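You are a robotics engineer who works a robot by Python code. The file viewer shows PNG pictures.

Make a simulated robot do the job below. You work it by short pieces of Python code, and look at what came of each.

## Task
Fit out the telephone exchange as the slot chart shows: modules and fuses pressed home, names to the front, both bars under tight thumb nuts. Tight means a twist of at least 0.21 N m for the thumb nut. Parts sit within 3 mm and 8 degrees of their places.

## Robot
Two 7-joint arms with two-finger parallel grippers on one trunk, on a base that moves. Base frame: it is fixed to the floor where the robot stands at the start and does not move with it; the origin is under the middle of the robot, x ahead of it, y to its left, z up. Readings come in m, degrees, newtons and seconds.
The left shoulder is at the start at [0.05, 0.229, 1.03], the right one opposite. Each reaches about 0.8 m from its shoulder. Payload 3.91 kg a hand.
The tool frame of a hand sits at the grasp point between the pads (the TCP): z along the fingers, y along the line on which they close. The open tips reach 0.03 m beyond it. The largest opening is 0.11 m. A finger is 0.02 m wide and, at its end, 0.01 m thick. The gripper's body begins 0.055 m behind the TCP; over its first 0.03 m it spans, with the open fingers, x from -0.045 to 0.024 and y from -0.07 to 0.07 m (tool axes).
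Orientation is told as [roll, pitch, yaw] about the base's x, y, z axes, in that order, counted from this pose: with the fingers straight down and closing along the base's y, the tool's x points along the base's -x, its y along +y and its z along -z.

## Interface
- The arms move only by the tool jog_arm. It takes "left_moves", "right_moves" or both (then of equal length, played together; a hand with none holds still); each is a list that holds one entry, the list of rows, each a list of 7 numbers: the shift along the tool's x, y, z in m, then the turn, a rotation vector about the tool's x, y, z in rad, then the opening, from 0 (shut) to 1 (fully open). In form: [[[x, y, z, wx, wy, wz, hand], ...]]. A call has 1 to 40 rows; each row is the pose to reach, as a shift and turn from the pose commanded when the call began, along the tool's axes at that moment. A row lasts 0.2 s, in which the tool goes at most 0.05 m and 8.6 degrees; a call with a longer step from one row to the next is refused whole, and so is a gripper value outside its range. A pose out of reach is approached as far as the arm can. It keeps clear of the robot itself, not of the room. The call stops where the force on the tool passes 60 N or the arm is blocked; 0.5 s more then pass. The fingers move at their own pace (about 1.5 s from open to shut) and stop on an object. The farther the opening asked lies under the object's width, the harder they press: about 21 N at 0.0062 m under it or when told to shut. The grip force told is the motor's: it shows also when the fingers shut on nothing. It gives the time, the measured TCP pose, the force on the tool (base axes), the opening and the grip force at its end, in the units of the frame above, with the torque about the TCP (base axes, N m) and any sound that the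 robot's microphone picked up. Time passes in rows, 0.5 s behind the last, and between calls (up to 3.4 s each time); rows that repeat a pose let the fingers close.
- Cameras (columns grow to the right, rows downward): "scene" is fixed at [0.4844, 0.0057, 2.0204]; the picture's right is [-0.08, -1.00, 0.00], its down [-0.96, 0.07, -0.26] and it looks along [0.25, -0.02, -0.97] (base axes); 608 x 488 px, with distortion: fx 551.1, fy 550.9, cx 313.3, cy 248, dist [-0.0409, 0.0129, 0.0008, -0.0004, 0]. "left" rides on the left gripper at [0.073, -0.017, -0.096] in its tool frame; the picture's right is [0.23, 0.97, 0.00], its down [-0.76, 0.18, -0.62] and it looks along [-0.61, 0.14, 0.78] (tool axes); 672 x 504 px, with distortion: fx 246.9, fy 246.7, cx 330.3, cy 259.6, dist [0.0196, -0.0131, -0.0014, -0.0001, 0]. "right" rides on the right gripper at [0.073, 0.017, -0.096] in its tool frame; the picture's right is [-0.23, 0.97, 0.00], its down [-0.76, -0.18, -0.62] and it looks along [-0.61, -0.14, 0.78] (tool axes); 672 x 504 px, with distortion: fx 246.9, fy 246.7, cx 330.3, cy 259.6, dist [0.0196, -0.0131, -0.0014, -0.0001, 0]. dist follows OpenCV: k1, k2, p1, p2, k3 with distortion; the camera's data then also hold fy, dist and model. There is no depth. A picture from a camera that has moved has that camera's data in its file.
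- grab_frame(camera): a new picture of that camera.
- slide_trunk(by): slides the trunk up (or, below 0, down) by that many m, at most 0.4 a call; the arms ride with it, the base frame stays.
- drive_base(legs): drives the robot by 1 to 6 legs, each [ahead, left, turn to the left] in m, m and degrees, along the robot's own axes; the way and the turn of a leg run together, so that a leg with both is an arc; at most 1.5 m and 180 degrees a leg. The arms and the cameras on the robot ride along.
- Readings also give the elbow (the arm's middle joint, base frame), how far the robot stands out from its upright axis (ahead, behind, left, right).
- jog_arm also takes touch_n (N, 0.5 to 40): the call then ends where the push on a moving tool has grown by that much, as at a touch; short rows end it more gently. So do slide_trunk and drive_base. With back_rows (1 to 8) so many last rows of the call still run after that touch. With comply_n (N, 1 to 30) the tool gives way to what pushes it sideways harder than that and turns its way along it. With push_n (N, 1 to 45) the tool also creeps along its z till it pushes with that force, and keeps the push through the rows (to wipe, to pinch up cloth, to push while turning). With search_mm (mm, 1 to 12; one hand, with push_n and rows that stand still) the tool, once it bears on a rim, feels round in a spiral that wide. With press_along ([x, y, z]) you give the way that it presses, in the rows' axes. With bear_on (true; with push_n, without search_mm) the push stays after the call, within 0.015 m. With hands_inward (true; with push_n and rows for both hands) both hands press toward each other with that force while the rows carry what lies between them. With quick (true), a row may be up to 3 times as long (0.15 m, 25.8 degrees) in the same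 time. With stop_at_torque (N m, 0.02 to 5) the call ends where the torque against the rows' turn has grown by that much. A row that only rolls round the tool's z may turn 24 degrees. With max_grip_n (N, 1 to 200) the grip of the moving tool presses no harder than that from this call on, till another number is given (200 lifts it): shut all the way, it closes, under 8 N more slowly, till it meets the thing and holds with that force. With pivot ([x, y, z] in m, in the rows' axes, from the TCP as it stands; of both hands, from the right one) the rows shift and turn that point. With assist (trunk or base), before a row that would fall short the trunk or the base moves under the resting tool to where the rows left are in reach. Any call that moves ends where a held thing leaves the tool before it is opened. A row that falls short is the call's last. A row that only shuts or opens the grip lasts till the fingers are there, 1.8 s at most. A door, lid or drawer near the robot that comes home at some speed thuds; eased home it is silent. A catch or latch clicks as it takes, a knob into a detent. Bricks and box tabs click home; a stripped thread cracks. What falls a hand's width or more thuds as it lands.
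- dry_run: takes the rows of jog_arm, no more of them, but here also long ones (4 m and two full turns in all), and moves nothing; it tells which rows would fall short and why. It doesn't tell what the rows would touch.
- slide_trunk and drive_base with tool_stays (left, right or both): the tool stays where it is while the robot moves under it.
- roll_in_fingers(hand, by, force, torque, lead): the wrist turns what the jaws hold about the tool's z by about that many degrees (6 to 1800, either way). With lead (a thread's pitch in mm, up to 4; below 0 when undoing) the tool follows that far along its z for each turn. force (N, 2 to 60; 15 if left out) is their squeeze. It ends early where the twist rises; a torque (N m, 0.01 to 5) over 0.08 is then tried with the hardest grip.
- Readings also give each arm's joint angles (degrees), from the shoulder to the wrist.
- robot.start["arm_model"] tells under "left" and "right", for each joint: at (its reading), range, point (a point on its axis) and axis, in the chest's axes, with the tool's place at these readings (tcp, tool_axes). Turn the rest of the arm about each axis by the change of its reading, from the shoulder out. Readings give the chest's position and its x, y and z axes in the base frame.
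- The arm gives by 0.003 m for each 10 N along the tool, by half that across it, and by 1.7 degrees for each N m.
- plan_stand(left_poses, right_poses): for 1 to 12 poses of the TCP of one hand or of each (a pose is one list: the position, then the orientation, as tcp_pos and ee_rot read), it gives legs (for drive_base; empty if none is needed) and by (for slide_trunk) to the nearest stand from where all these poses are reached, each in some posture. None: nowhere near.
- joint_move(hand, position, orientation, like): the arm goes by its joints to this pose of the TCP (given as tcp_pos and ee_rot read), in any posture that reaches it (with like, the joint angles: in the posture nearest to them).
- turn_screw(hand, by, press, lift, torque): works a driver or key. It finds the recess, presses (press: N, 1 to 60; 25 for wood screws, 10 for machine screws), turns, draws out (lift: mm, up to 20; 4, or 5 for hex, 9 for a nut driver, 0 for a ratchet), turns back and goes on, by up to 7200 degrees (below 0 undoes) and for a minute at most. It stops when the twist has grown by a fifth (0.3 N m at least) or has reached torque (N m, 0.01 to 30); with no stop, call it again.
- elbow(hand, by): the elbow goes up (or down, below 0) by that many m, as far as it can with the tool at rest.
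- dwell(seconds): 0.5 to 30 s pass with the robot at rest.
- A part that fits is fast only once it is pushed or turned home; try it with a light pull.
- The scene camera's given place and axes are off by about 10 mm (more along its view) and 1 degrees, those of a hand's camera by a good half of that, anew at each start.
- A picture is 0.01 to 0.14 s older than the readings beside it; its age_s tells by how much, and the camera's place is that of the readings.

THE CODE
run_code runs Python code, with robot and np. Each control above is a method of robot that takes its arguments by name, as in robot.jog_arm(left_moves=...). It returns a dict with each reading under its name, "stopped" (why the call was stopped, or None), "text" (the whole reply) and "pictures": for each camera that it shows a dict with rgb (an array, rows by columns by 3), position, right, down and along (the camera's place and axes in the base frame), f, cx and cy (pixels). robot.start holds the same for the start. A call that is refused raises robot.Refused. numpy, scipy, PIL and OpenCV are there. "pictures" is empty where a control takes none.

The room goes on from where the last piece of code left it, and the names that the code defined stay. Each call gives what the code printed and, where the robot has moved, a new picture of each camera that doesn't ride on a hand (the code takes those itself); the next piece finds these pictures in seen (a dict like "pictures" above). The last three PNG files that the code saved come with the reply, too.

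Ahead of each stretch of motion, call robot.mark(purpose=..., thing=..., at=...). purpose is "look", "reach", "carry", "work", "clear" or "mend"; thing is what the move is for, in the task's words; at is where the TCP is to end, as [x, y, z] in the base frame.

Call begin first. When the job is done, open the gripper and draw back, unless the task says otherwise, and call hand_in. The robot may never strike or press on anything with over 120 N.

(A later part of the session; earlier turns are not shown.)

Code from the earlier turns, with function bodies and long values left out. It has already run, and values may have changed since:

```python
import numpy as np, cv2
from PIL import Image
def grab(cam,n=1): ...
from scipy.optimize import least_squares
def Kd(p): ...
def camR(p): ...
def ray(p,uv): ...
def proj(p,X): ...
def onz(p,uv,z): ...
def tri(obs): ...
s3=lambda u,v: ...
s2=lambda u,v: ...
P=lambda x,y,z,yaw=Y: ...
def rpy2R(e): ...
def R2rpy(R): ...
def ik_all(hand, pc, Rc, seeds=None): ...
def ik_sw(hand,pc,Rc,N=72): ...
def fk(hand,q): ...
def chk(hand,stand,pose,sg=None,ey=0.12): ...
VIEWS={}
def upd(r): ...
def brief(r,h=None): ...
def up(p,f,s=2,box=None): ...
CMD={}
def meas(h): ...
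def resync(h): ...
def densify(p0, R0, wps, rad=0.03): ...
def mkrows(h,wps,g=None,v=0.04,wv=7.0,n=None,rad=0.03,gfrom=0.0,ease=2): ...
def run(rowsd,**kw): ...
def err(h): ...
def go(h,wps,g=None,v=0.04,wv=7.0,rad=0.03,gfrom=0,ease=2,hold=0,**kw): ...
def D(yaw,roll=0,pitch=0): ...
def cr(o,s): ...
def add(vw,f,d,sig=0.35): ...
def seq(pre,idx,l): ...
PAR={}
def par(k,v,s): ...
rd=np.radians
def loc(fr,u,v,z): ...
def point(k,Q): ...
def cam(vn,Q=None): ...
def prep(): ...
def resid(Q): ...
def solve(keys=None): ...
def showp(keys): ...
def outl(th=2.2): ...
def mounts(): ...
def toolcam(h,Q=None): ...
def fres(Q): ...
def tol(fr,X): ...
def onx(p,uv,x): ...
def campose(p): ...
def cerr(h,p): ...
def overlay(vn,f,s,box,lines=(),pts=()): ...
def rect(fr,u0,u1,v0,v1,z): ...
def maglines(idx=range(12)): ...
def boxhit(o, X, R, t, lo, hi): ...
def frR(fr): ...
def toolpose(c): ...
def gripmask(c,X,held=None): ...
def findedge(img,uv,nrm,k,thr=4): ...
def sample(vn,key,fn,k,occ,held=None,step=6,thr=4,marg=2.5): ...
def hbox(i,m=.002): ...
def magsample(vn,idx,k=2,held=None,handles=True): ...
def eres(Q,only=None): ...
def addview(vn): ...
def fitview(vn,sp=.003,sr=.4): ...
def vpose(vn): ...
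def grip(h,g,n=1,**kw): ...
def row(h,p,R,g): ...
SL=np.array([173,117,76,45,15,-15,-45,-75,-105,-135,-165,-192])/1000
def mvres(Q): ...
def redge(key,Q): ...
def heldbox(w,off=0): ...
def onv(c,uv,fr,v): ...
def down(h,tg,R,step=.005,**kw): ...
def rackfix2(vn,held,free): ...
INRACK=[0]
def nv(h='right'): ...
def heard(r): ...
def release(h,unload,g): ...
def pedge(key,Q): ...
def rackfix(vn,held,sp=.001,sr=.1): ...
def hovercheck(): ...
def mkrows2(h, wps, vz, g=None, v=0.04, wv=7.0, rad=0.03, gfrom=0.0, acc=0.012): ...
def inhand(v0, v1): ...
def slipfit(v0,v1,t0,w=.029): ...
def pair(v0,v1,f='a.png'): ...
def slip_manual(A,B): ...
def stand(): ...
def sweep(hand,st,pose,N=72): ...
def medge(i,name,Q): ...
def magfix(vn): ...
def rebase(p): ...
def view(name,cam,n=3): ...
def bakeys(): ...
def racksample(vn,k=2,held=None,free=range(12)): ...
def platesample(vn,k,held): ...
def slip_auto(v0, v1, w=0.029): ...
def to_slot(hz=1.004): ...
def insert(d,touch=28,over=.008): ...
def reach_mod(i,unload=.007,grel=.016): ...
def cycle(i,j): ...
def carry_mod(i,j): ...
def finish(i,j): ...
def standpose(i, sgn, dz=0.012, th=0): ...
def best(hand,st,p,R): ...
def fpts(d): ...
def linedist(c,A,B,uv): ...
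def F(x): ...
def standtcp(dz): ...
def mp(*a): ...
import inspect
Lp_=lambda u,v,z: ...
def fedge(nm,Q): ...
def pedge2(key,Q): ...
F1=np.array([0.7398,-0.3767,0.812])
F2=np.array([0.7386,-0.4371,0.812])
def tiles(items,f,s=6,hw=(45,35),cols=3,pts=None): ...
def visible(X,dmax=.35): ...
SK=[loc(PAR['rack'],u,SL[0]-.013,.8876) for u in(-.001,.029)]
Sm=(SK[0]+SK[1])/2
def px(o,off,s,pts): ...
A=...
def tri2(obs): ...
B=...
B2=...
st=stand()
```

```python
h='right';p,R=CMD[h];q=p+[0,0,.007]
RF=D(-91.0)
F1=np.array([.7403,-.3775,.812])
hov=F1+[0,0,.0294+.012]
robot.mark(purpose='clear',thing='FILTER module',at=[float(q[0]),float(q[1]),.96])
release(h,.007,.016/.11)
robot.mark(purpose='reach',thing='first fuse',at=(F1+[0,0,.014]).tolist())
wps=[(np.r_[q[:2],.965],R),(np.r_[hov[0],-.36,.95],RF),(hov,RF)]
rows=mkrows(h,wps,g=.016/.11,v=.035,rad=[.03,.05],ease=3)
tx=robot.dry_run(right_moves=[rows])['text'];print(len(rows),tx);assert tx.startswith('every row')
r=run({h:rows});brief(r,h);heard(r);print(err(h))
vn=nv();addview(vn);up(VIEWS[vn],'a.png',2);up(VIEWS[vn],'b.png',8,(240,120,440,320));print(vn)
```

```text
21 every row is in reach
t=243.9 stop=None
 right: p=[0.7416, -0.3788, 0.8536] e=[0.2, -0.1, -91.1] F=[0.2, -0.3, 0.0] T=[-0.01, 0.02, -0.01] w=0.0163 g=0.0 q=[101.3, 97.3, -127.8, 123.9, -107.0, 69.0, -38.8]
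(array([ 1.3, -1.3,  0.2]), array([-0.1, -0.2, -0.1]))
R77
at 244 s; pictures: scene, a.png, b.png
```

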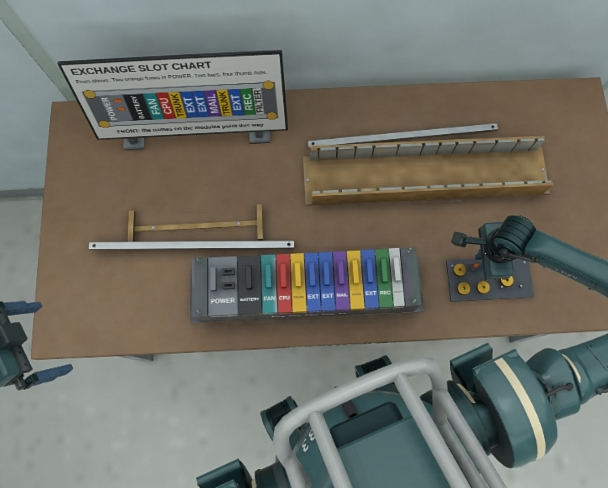

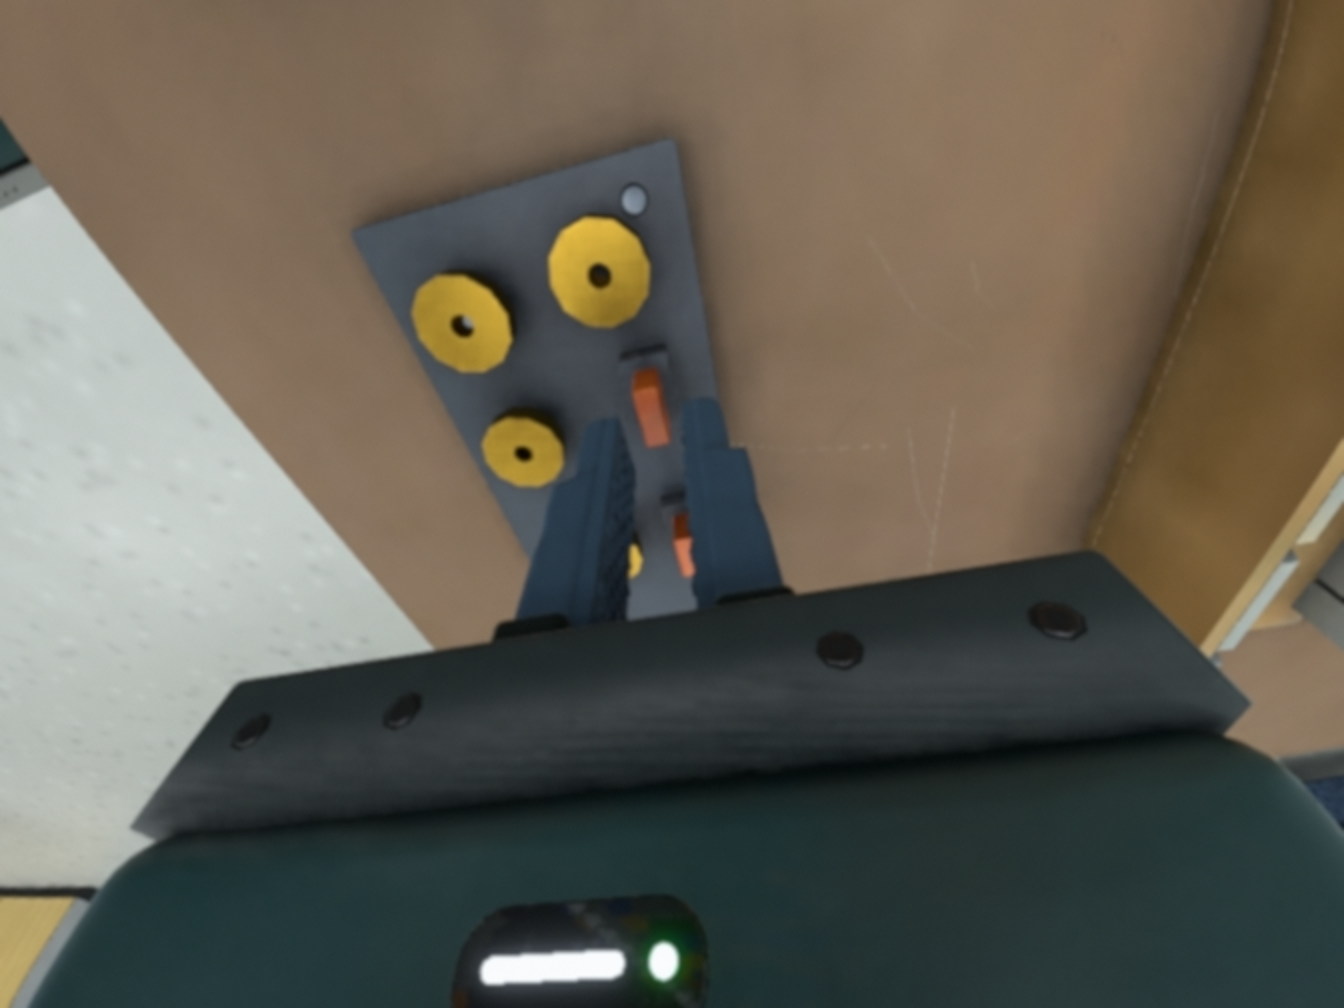

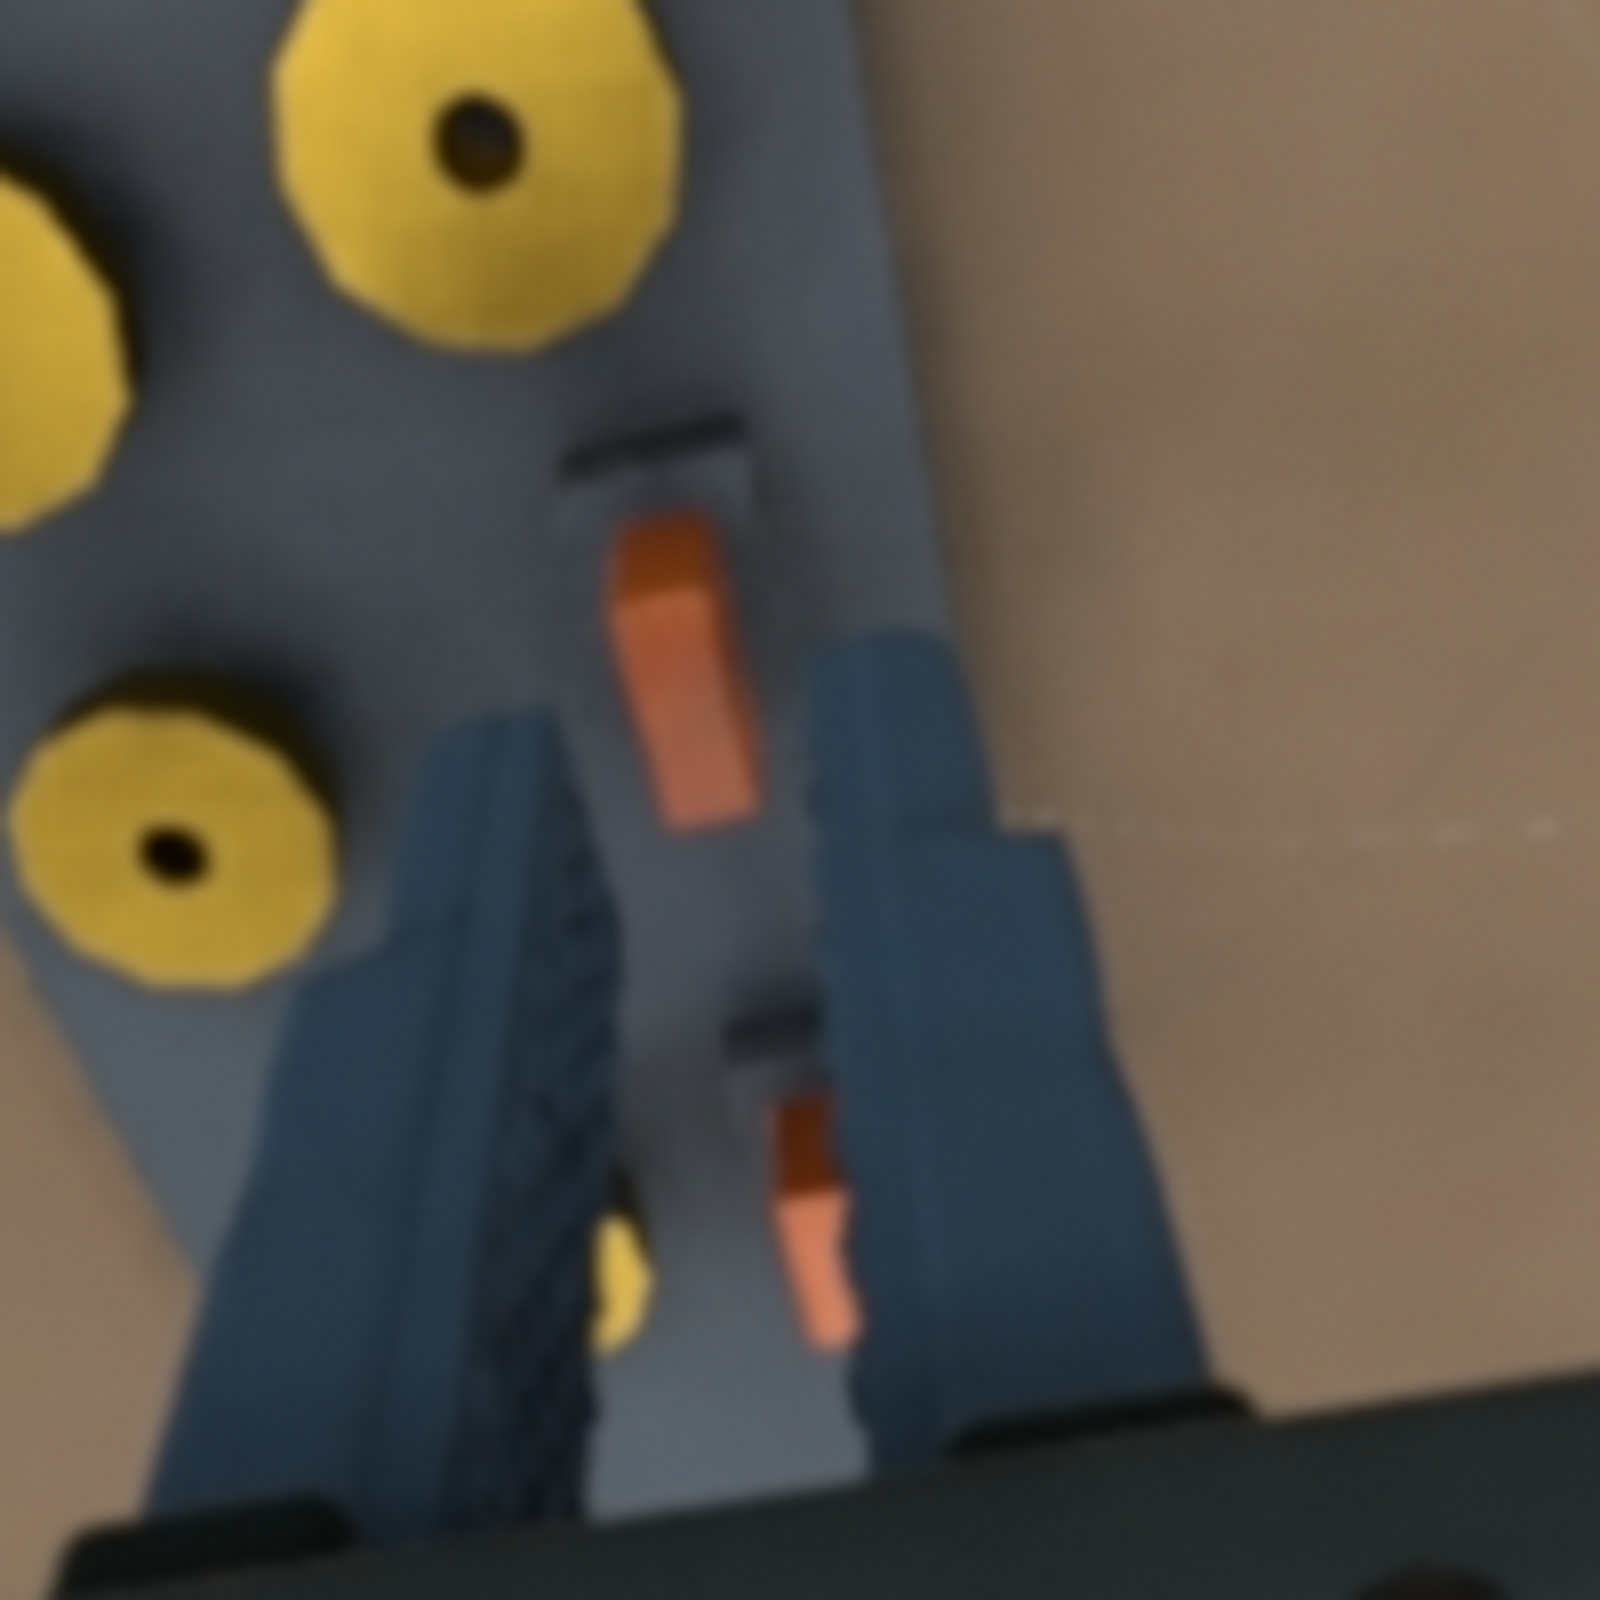

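```python
B['R77']=px((240,120),(0,0),8,[(707,586),(756,814),(670,832),(610,606)])
for k in range(4): print(*tri2([(v_,B[v_][k]) for v_ in ('R77','R75','R63')]))
c=cam('R77')
for z in(.809,.811,.813):
    Q=onz(c,np.array(B['R77']),z);print(z,Q.mean(0),np.linalg.norm(Q[0]-Q[1]),np.linalg.norm(Q[3]-Q[2]),np.linalg.norm(Q[0]-Q[3]),np.linalg.norm(Q[1]-Q[2]),np.degrees(np.arctan2(*((Q[1]+Q[2]-Q[0]-Q[3])[[0,1]]*[1,-1]))))
Q=onz(c,np.array(B['R77']),.811)
def zat(c,uv,X):
    d=ray(c,uv);o=c['position'];s=((X-o)[:2]@d[:2])/(d[:2]@d[:2]);return o+s*d
bb=px((240,120),(0,0),8,[(708,510),(624,524)])
print(zat(c,bb[0],Q[0]),zat(c,bb[1],Q[3]))
print(zat(cam('R75'),px((497,37),(0,0),10,[(150,310)])[0],onz(cam('R75'),B['R75'][3],.811)))
hq=px((240,120),(0,0),8,[(560,490),(748,446),(562,455),(742,412)])
print(onz(c,np.array(hq[:2]),.791),onz(c,np.array(hq[2:]),.783))
q2=px((240,120),(0,0),8,[(778,1203),(850,1190),(812,1350)]);print(onz(c,np.array(q2),.811))
print(onz(c,np.array(px((240,120),(0,0),8,[(479,143),(173,856)])),.799))
```

```text
[ 0.7454 -0.3668  0.815 ] [2.1 1.8 1. ]
[ 0.7441 -0.388   0.8125] [1.8 2.1 0.7]
[ 0.7371 -0.3867  0.8151] [1.5 1.5 0.2]
[ 0.738  -0.3664  0.8165] [1.2 1.  0.4]
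0.809 [ 0.7394 -0.3795  0.809 ] 0.019913614324167057 0.02005792179695071 0.00750775452872581 0.0072217007788682374 -2.4493112157170533
0.811 [ 0.7397 -0.3785  0.811 ] 0.019631153330883947 0.019773413900908685 0.007401262167922343 0.007119265894773976 -2.44931121571725
0.813 [ 0.74   -0.3775  0.813 ] 0.019348692337600937 0.01948890600486666 0.007294769807118874 0.007016831010679826 -2.4493112157171075
[ 0.7439 -0.3688  0.7965] [ 0.7369 -0.3687  0.7953]
[ 0.7379 -0.3705  0.7957]
[[ 0.732  -0.3663  0.791 ]
 [ 0.7478 -0.3666  0.791 ]] [[ 0.7317 -0.3663  0.783 ]
 [ 0.7474 -0.3665  0.783 ]]
[[ 0.7351 -0.4292  0.811 ]
 [ 0.742  -0.4294  0.811 ]
 [ 0.734  -0.4491  0.811 ]]
[[ 0.7352 -0.3385  0.799 ]
 [ 0.6906 -0.3866  0.799 ]]
at 244 s; pictures: none, as the robot has not moved
```

```python
tg=np.array([.7394,-.3773,.829])
r=down(h,tg,RF,step=.006,touch_n=4)
vn=nv();addview(vn);up(VIEWS[vn],'b.png',8,(240,120,440,320));print(vn)
```

```text
t=245.3 stop=None
 right: p=[0.7394, -0.3785, 0.828] e=[0.2, -0.1, -91.1] F=[0.8, -0.3, -0.1] T=[-0.01, 0.01, -0.01] w=0.0163 g=0.0 q=[98.4, 94.6, -130.4, 121.9, -109.0, 63.7, -37.0]
 meas-cmd [ 0.  -1.2 -1. ] [-0.1 -0.2 -0.1]
R78
at 245 s; pictures: scene, b.png
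```

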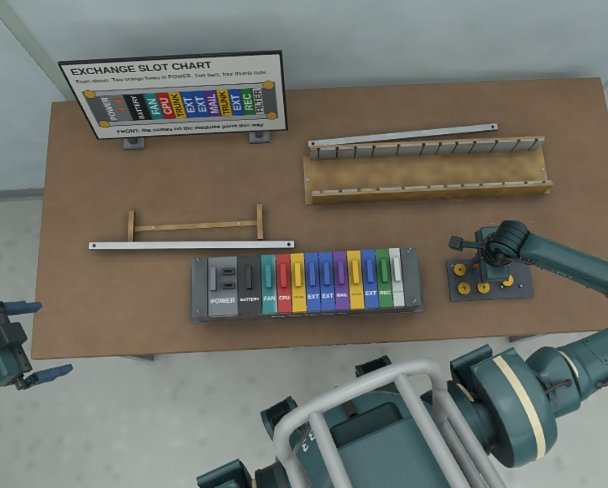

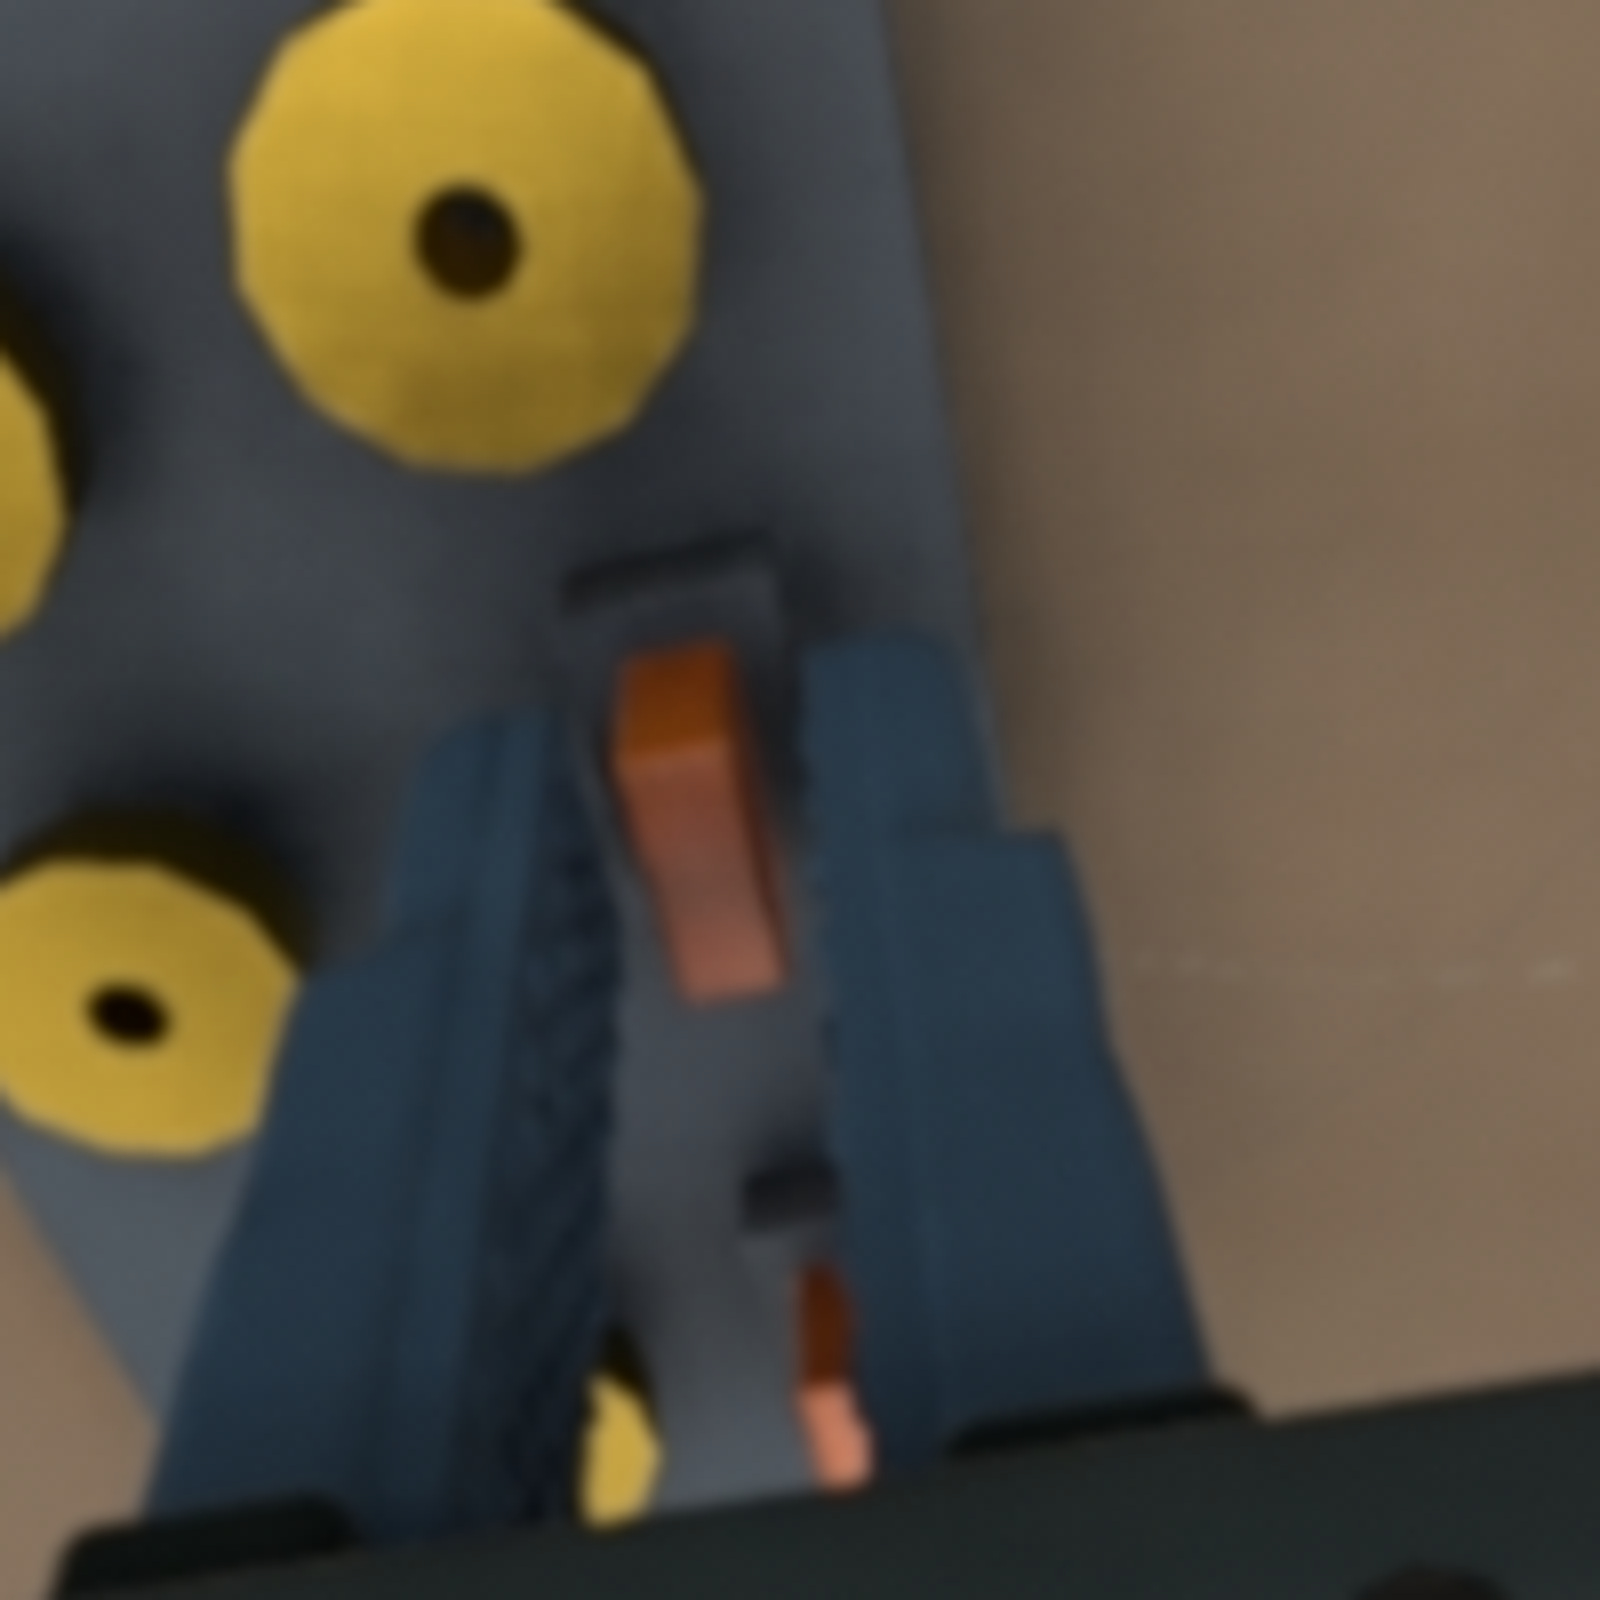

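```python
def darkc(vn_,uv,r=5):
    im=VIEWS[vn_]['rgb'].astype(float);g=im[...,0]+im[...,1]-im[...,2]*1.5
    for it in range(4):
        x0,y0=int(round(uv[0])),int(round(uv[1]));ys,xs=np.mgrid[y0-r-2:y0+r+3,x0-r-2:x0+r+3]
        if xs.min()<0 or ys.min()<0 or xs.max()>=im.shape[1] or ys.max()>=im.shape[0]: return None
        s=g[ys,xs];rr=np.hypot(xs-uv[0],ys-uv[1]);bg=np.median(s[(rr>r-.5)&(rr<r+1.5)])
        if bg<120: return None
        w=np.clip((bg*.8-s)/(bg*.5),0,1)*(rr<r)
        if w.sum()<2: return None
        uv=np.array([(w*xs).sum(),(w*ys).sum()])/w.sum()
    return uv
NUT={'A':[.6915,-.3421,.799],'B':[.6906,-.3866,.799],'C':[.704,-.4418,.799],'D':[.7352,-.3385,.799]}
TO=[]
for v_ in('R63','R64','R75','R76','R77','R78'):
    addview(v_);c=cam(v_)
    for k,X in NUT.items():
        uv=proj(c,X)[0];dist=np.linalg.norm(np.array(X)-c['position']);r_=int(max(4,.0075*247/dist))
        if not(0<uv[0]<672 and 0<uv[1]<504): continue
        o=darkc(v_,uv,r_)
        if o is not None and np.linalg.norm(o-uv)<6: TO.append((v_,k,o));print(v_,k,np.round(o-uv,1))
B['R78']=px((240,120),(0,0),8,[(732,741),(782,985),(686,1003),(616,762)])
for v_ in B:
    for k in range(4): TO.append((v_,'f%d'%k,B[v_][k]))
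for v_ in B2:
    for k in range(4): TO.append((v_,'g%d'%k,B2[v_][k]))
TO+=[('R77','g3',q2[0]),('R77','g0',q2[1]),('R77','g2',q2[2])]
vs=sorted({o[0] for o in TO})
def tpt(x,k):
    if k in 'ABCD': i='ABCD'.index(k);return np.array([x[2*i],x[2*i+1],x[8]])
    cx_,cy_=x[9:11] if k[0]=='f' else x[11:13];sx,sy=[(1,1),(1,-1),(-1,-1),(-1,1)][int(k[1])];a=x[16]
    return np.array([cx_+sx*x[14]/2*np.cos(a)-sy*x[15]/2*np.sin(a),cy_+sx*x[14]/2*np.sin(a)+sy*x[15]/2*np.cos(a),x[13]])
x0=np.r_[np.array([NUT[k][:2] for k in 'ABCD']).ravel(),.799,.74,-.378,.738,-.438,.812,.007,.02,-.02,np.zeros(6*len(vs))]
def TF(x):
    x=x*1e-3;Q=dict(PAR)
    for i,v_ in enumerate(vs): Q['v_'+v_]=x[17+6*i:23+6*i]
    cs={v_:cam(v_,Q) for v_ in vs}
    return np.r_[np.concatenate([(proj(cs[v_],tpt(x,k))[0]-uv)/.4 for v_,k,uv in TO]),(x[17:].reshape(-1,6)/([.001]*3+[rd(.1)]*3)).ravel()]
so=least_squares(TF,x0*1e3,loss='soft_l1');xt=so.x*1e-3;print(np.round(xt[:17],4),np.sqrt(np.mean(so.fun**2)));print(vs,np.round(so.x[17:].reshape(-1,6),1))
print(np.round(np.sqrt(np.diag(np.linalg.inv(so.jac.T@so.jac)))[:17],2))
for i,v_ in enumerate(vs):
    if v_ in('R77','R78'): PAR['v_'+v_]=xt[17+6*i:23+6*i]
t,R=vpose('R78');print('fuse top in tool',R.T@(np.r_[xt[9:11],xt[13]]-t)*1000)
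bb=px((240,120),(0,0),8,[(727,640),(622,661)]);print([zat(cam('R78'),bb[i],tpt(xt,k)) for i,k in enumerate(('f0','f3'))])
```

```text
R63 C [-0.4  0.4]
R75 A [ 1.8 -1.5]
R75 B [ 2.5 -2.1]
R75 C [ 4.1 -2.2]
R75 D [ 2.4 -1.9]
R76 A [-3.  -0.7]
R76 B [-2.7 -1. ]
R76 D [-2.9 -0.3]
R77 A [-0.6 -0.6]
R77 B [ 0.  -0.1]
R77 D [0. 0.]
R78 A [-1.  -1.4]
R78 B [-0.4 -1.2]
R78 D [-1.3 -0.2]
[ 0.6914 -0.3408  0.6908 -0.3853  0.7037 -0.4413  0.7347 -0.3377  0.7999  0.7391 -0.3779  0.7376 -0.4385  0.8104  0.0075  0.0198 -0.0318] 0.6153426583474383
['R63', 'R75', 'R76', 'R77', 'R78'] [[ 0.3 -1.   0.1 -0.7 -0.3  0.3]
 [ 0.8 -0.6  0.  -0.3 -0.5 -0.3]
 [-0.5  0.3 -0.2  0.1 -0.1 -0.6]
 [-0.7  0.5 -0.8  0.4  0.1  0.7]
 [ 0.1  0.6  1.  -0.   0.1  0.4]]
[0.86 0.8  0.87 1.05 0.86 1.35 0.66 0.78 1.52 0.65 1.   0.69 1.34 1.48 0.14 0.19 6.21]
fuse top in tool [ 0.0363 -0.472  18.5979]
[array([ 0.7431, -0.3682,  0.7957]), array([ 0.7355, -0.3679,  0.7956])]
at 245 s; pictures: none, as the robot has not moved
```

```python
r=run({h:[[0,0,0,0,0,0,0.]]});brief(r,h)
vg=nv()
robot.mark(purpose='carry',thing='first fuse',at=loc(PAR['rack'],.028,SL[0]-.013,.9235).tolist())
r=down(h,CMD[h][0]+[0,0,.025],RF,step=.005,touch_n=14)
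v1=nv()
a=VIEWS[vg]['rgb'][170:270,290:370];b=VIEWS[v1]['rgb'][170:270,290:370]
Image.fromarray(np.hstack([a,b])).resize((1920,1200),Image.BICUBIC).save('a.png');print(vg,v1)
view('L9','left');up(VIEWS['L9'],'b.png',2)
```

```text
t=245.9 stop=None
 right: p=[0.7393, -0.3786, 0.8281] e=[0.2, -0.1, -91.1] F=[0.3, 0.4, 0.0] T=[0.0, 0.0, 0.01] w=0.0071 g=21.5 q=[98.4, 94.7, -130.4, 121.9, -109.0, 63.7, -37.0]
t=247.5 stop=None
 right: p=[0.7388, -0.3771, 0.8533] e=[0.2, -0.1, -91.1] F=[0.8, -0.1, -0.8] T=[-0.05, 0.01, -0.04] w=0.007 g=21.2 q=[99.8, 97.4, -126.5, 124.4, -107.1, 68.9, -38.3]
 meas-cmd [-0.6  0.2 -0.7] [-0.1 -0.2 -0.1]
R79 R80
at 247 s; pictures: scene, a.png, b.png
```

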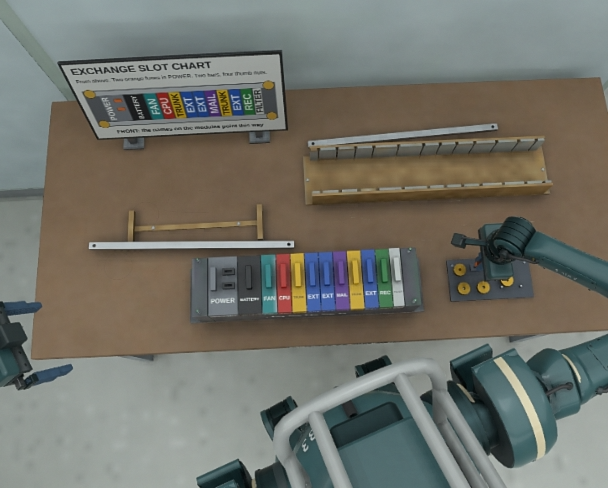

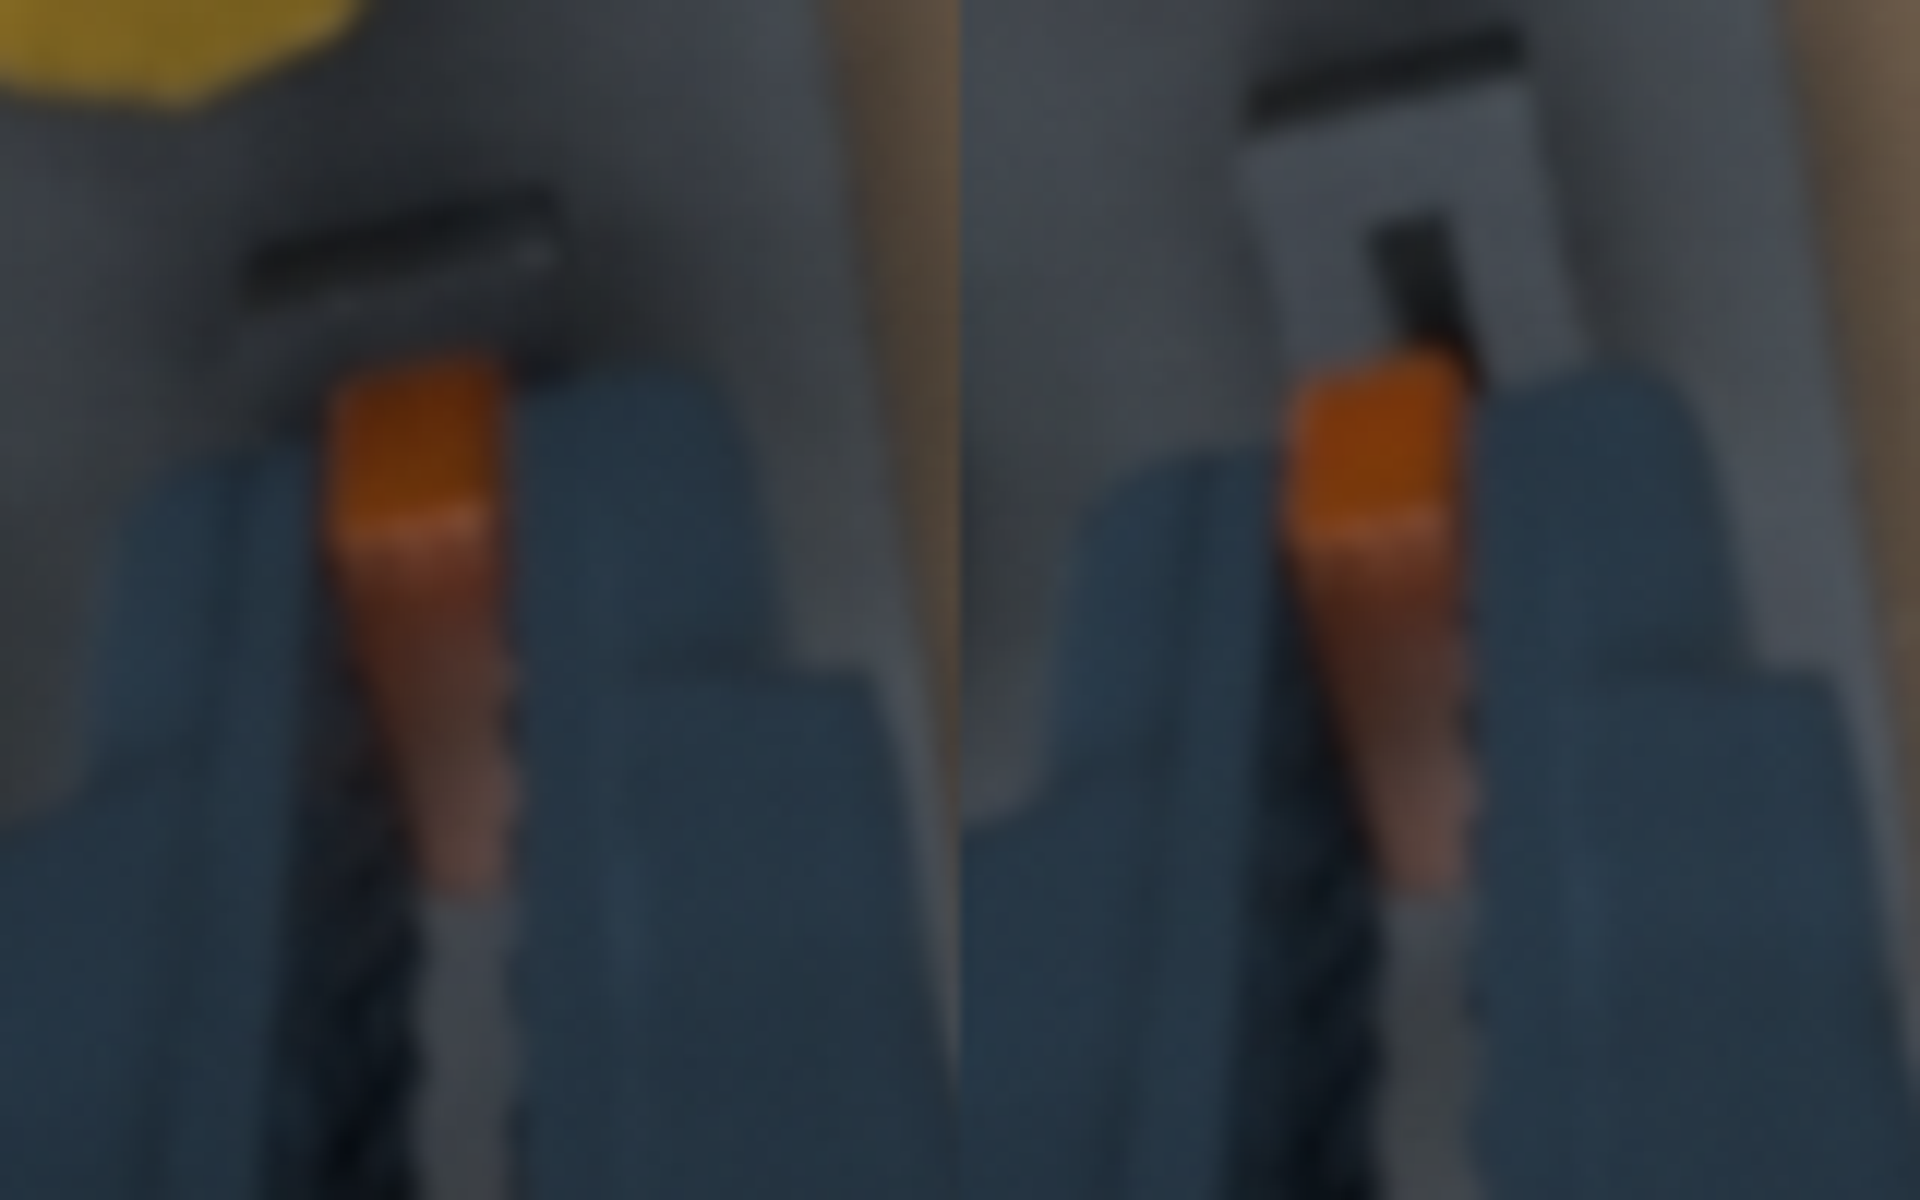

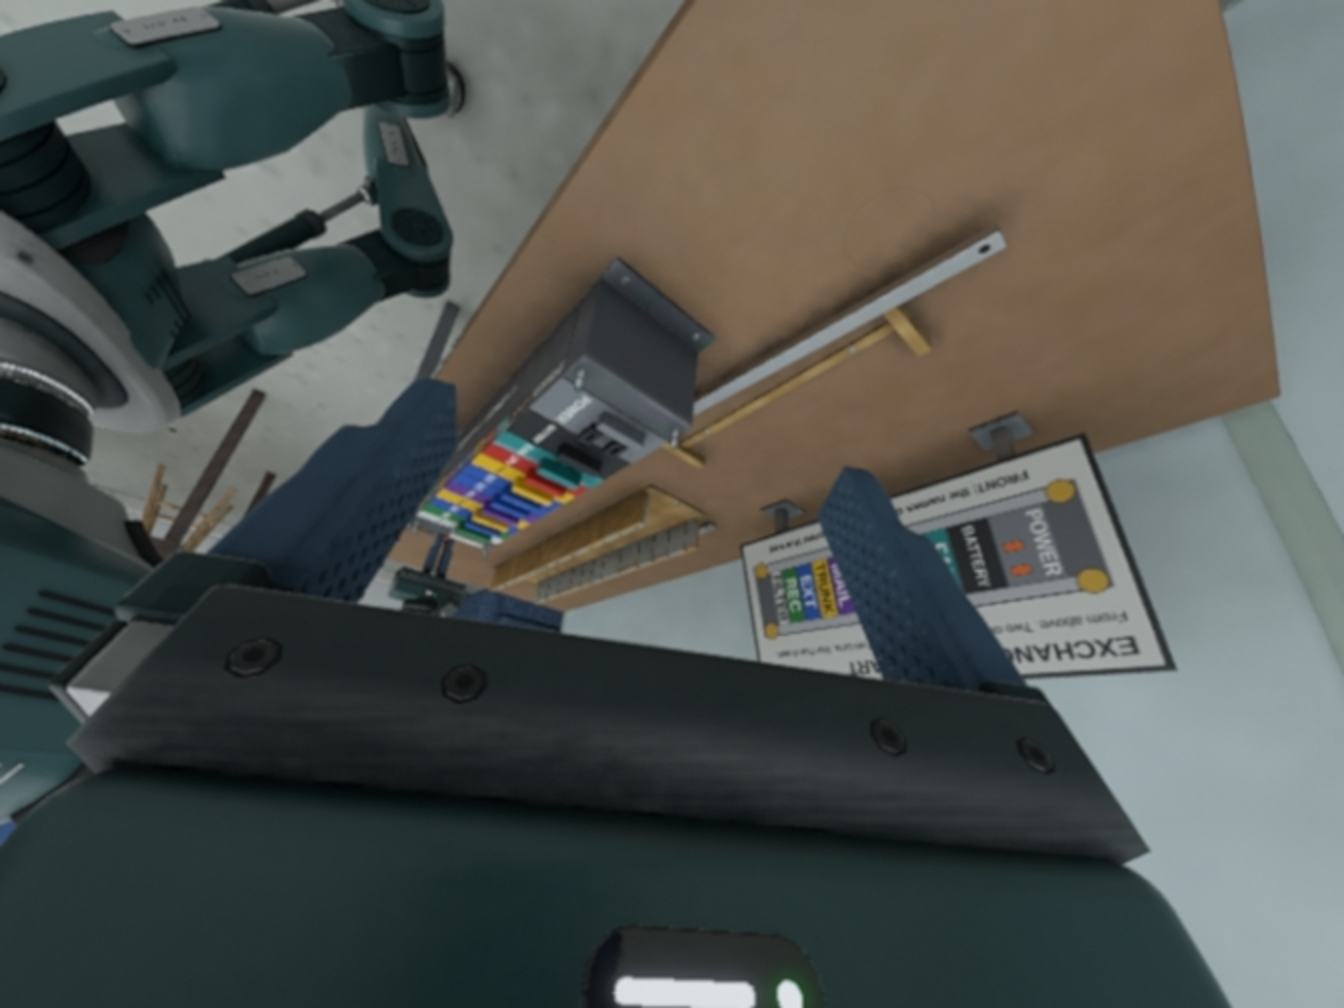

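```python
SU=[-.0017,.0282];SV=SL[0]-.0131;ZS=.8900
FB=np.array([0,0,.0335])
def sock(k,dz=0): return loc(PAR['rack'],SU[k],SV,ZS+dz)
hov=sock(1,.0335+.017)
p0=CMD[h][0]
wps=[(np.r_[p0[0],p0[1]+.02,.975],RF),(np.r_[hov[:2],.975],RF),(hov,RF)]
rows=mkrows2(h,wps,lambda p,u:1,v=.026,rad=[.08,.028],acc=.005)
pts,rs,us=densify(*CMD[h],wps,[.08,.028]);print(pts[np.argmin(abs(pts[:,1]+.28))],pts[np.argmin(abs(pts[:,1]+.25))])
tx=robot.dry_run(right_moves=[rows])['text'];print(len(rows),tx);assert tx.startswith('every row')
r=run({h:rows});brief(r,h);heard(r);print(err(h))
vn=nv();addview(vn)
def sedge(k,nm,Q):
    u=SU[k];a,b=(.00675,.01265) if nm[0]=='o' else (.002,.00765)
    E={'F':((u-a,SV-b),(u-a,SV+b)),'B':((u+a,SV-b),(u+a,SV+b)),'L':((u-a,SV+b),(u+a,SV+b)),'R':((u-a,SV-b),(u+a,SV-b))}[nm[1]]
    return loc(Q['rack'],*E[0],ZS),loc(Q['rack'],*E[1],ZS)
SLN=[sedge(k,a+b,PAR) for k in(0,1) for a in 'oi' for b in 'FBLR']
overlay(vn,'a.png',12,(240,150,380,270),SLN);up(VIEWS[vn],'b.png',12,(240,150,380,270));up(VIEWS[vn],'c.png',2);print(vn)
```

```text
[ 0.7405 -0.2813  0.975 ] [ 0.741  -0.2503  0.975 ]
31 every row is in reach
t=253.9 stop=None
 right: p=[0.7466, 0.1692, 0.9387] e=[0.2, -0.1, -91.1] F=[0.2, -0.4, -0.2] T=[0.01, -0.01, 0.06] w=0.007 g=20.8 q=[90.6, -6.3, -100.2, 65.2, -85.2, 81.0, 2.0]
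(array([-0.6 , -2.23, -1.8 ]), array([-0.1, -0.2, -0.1]))
R81
at 254 s; pictures: scene, a.png, b.png, c.png
```

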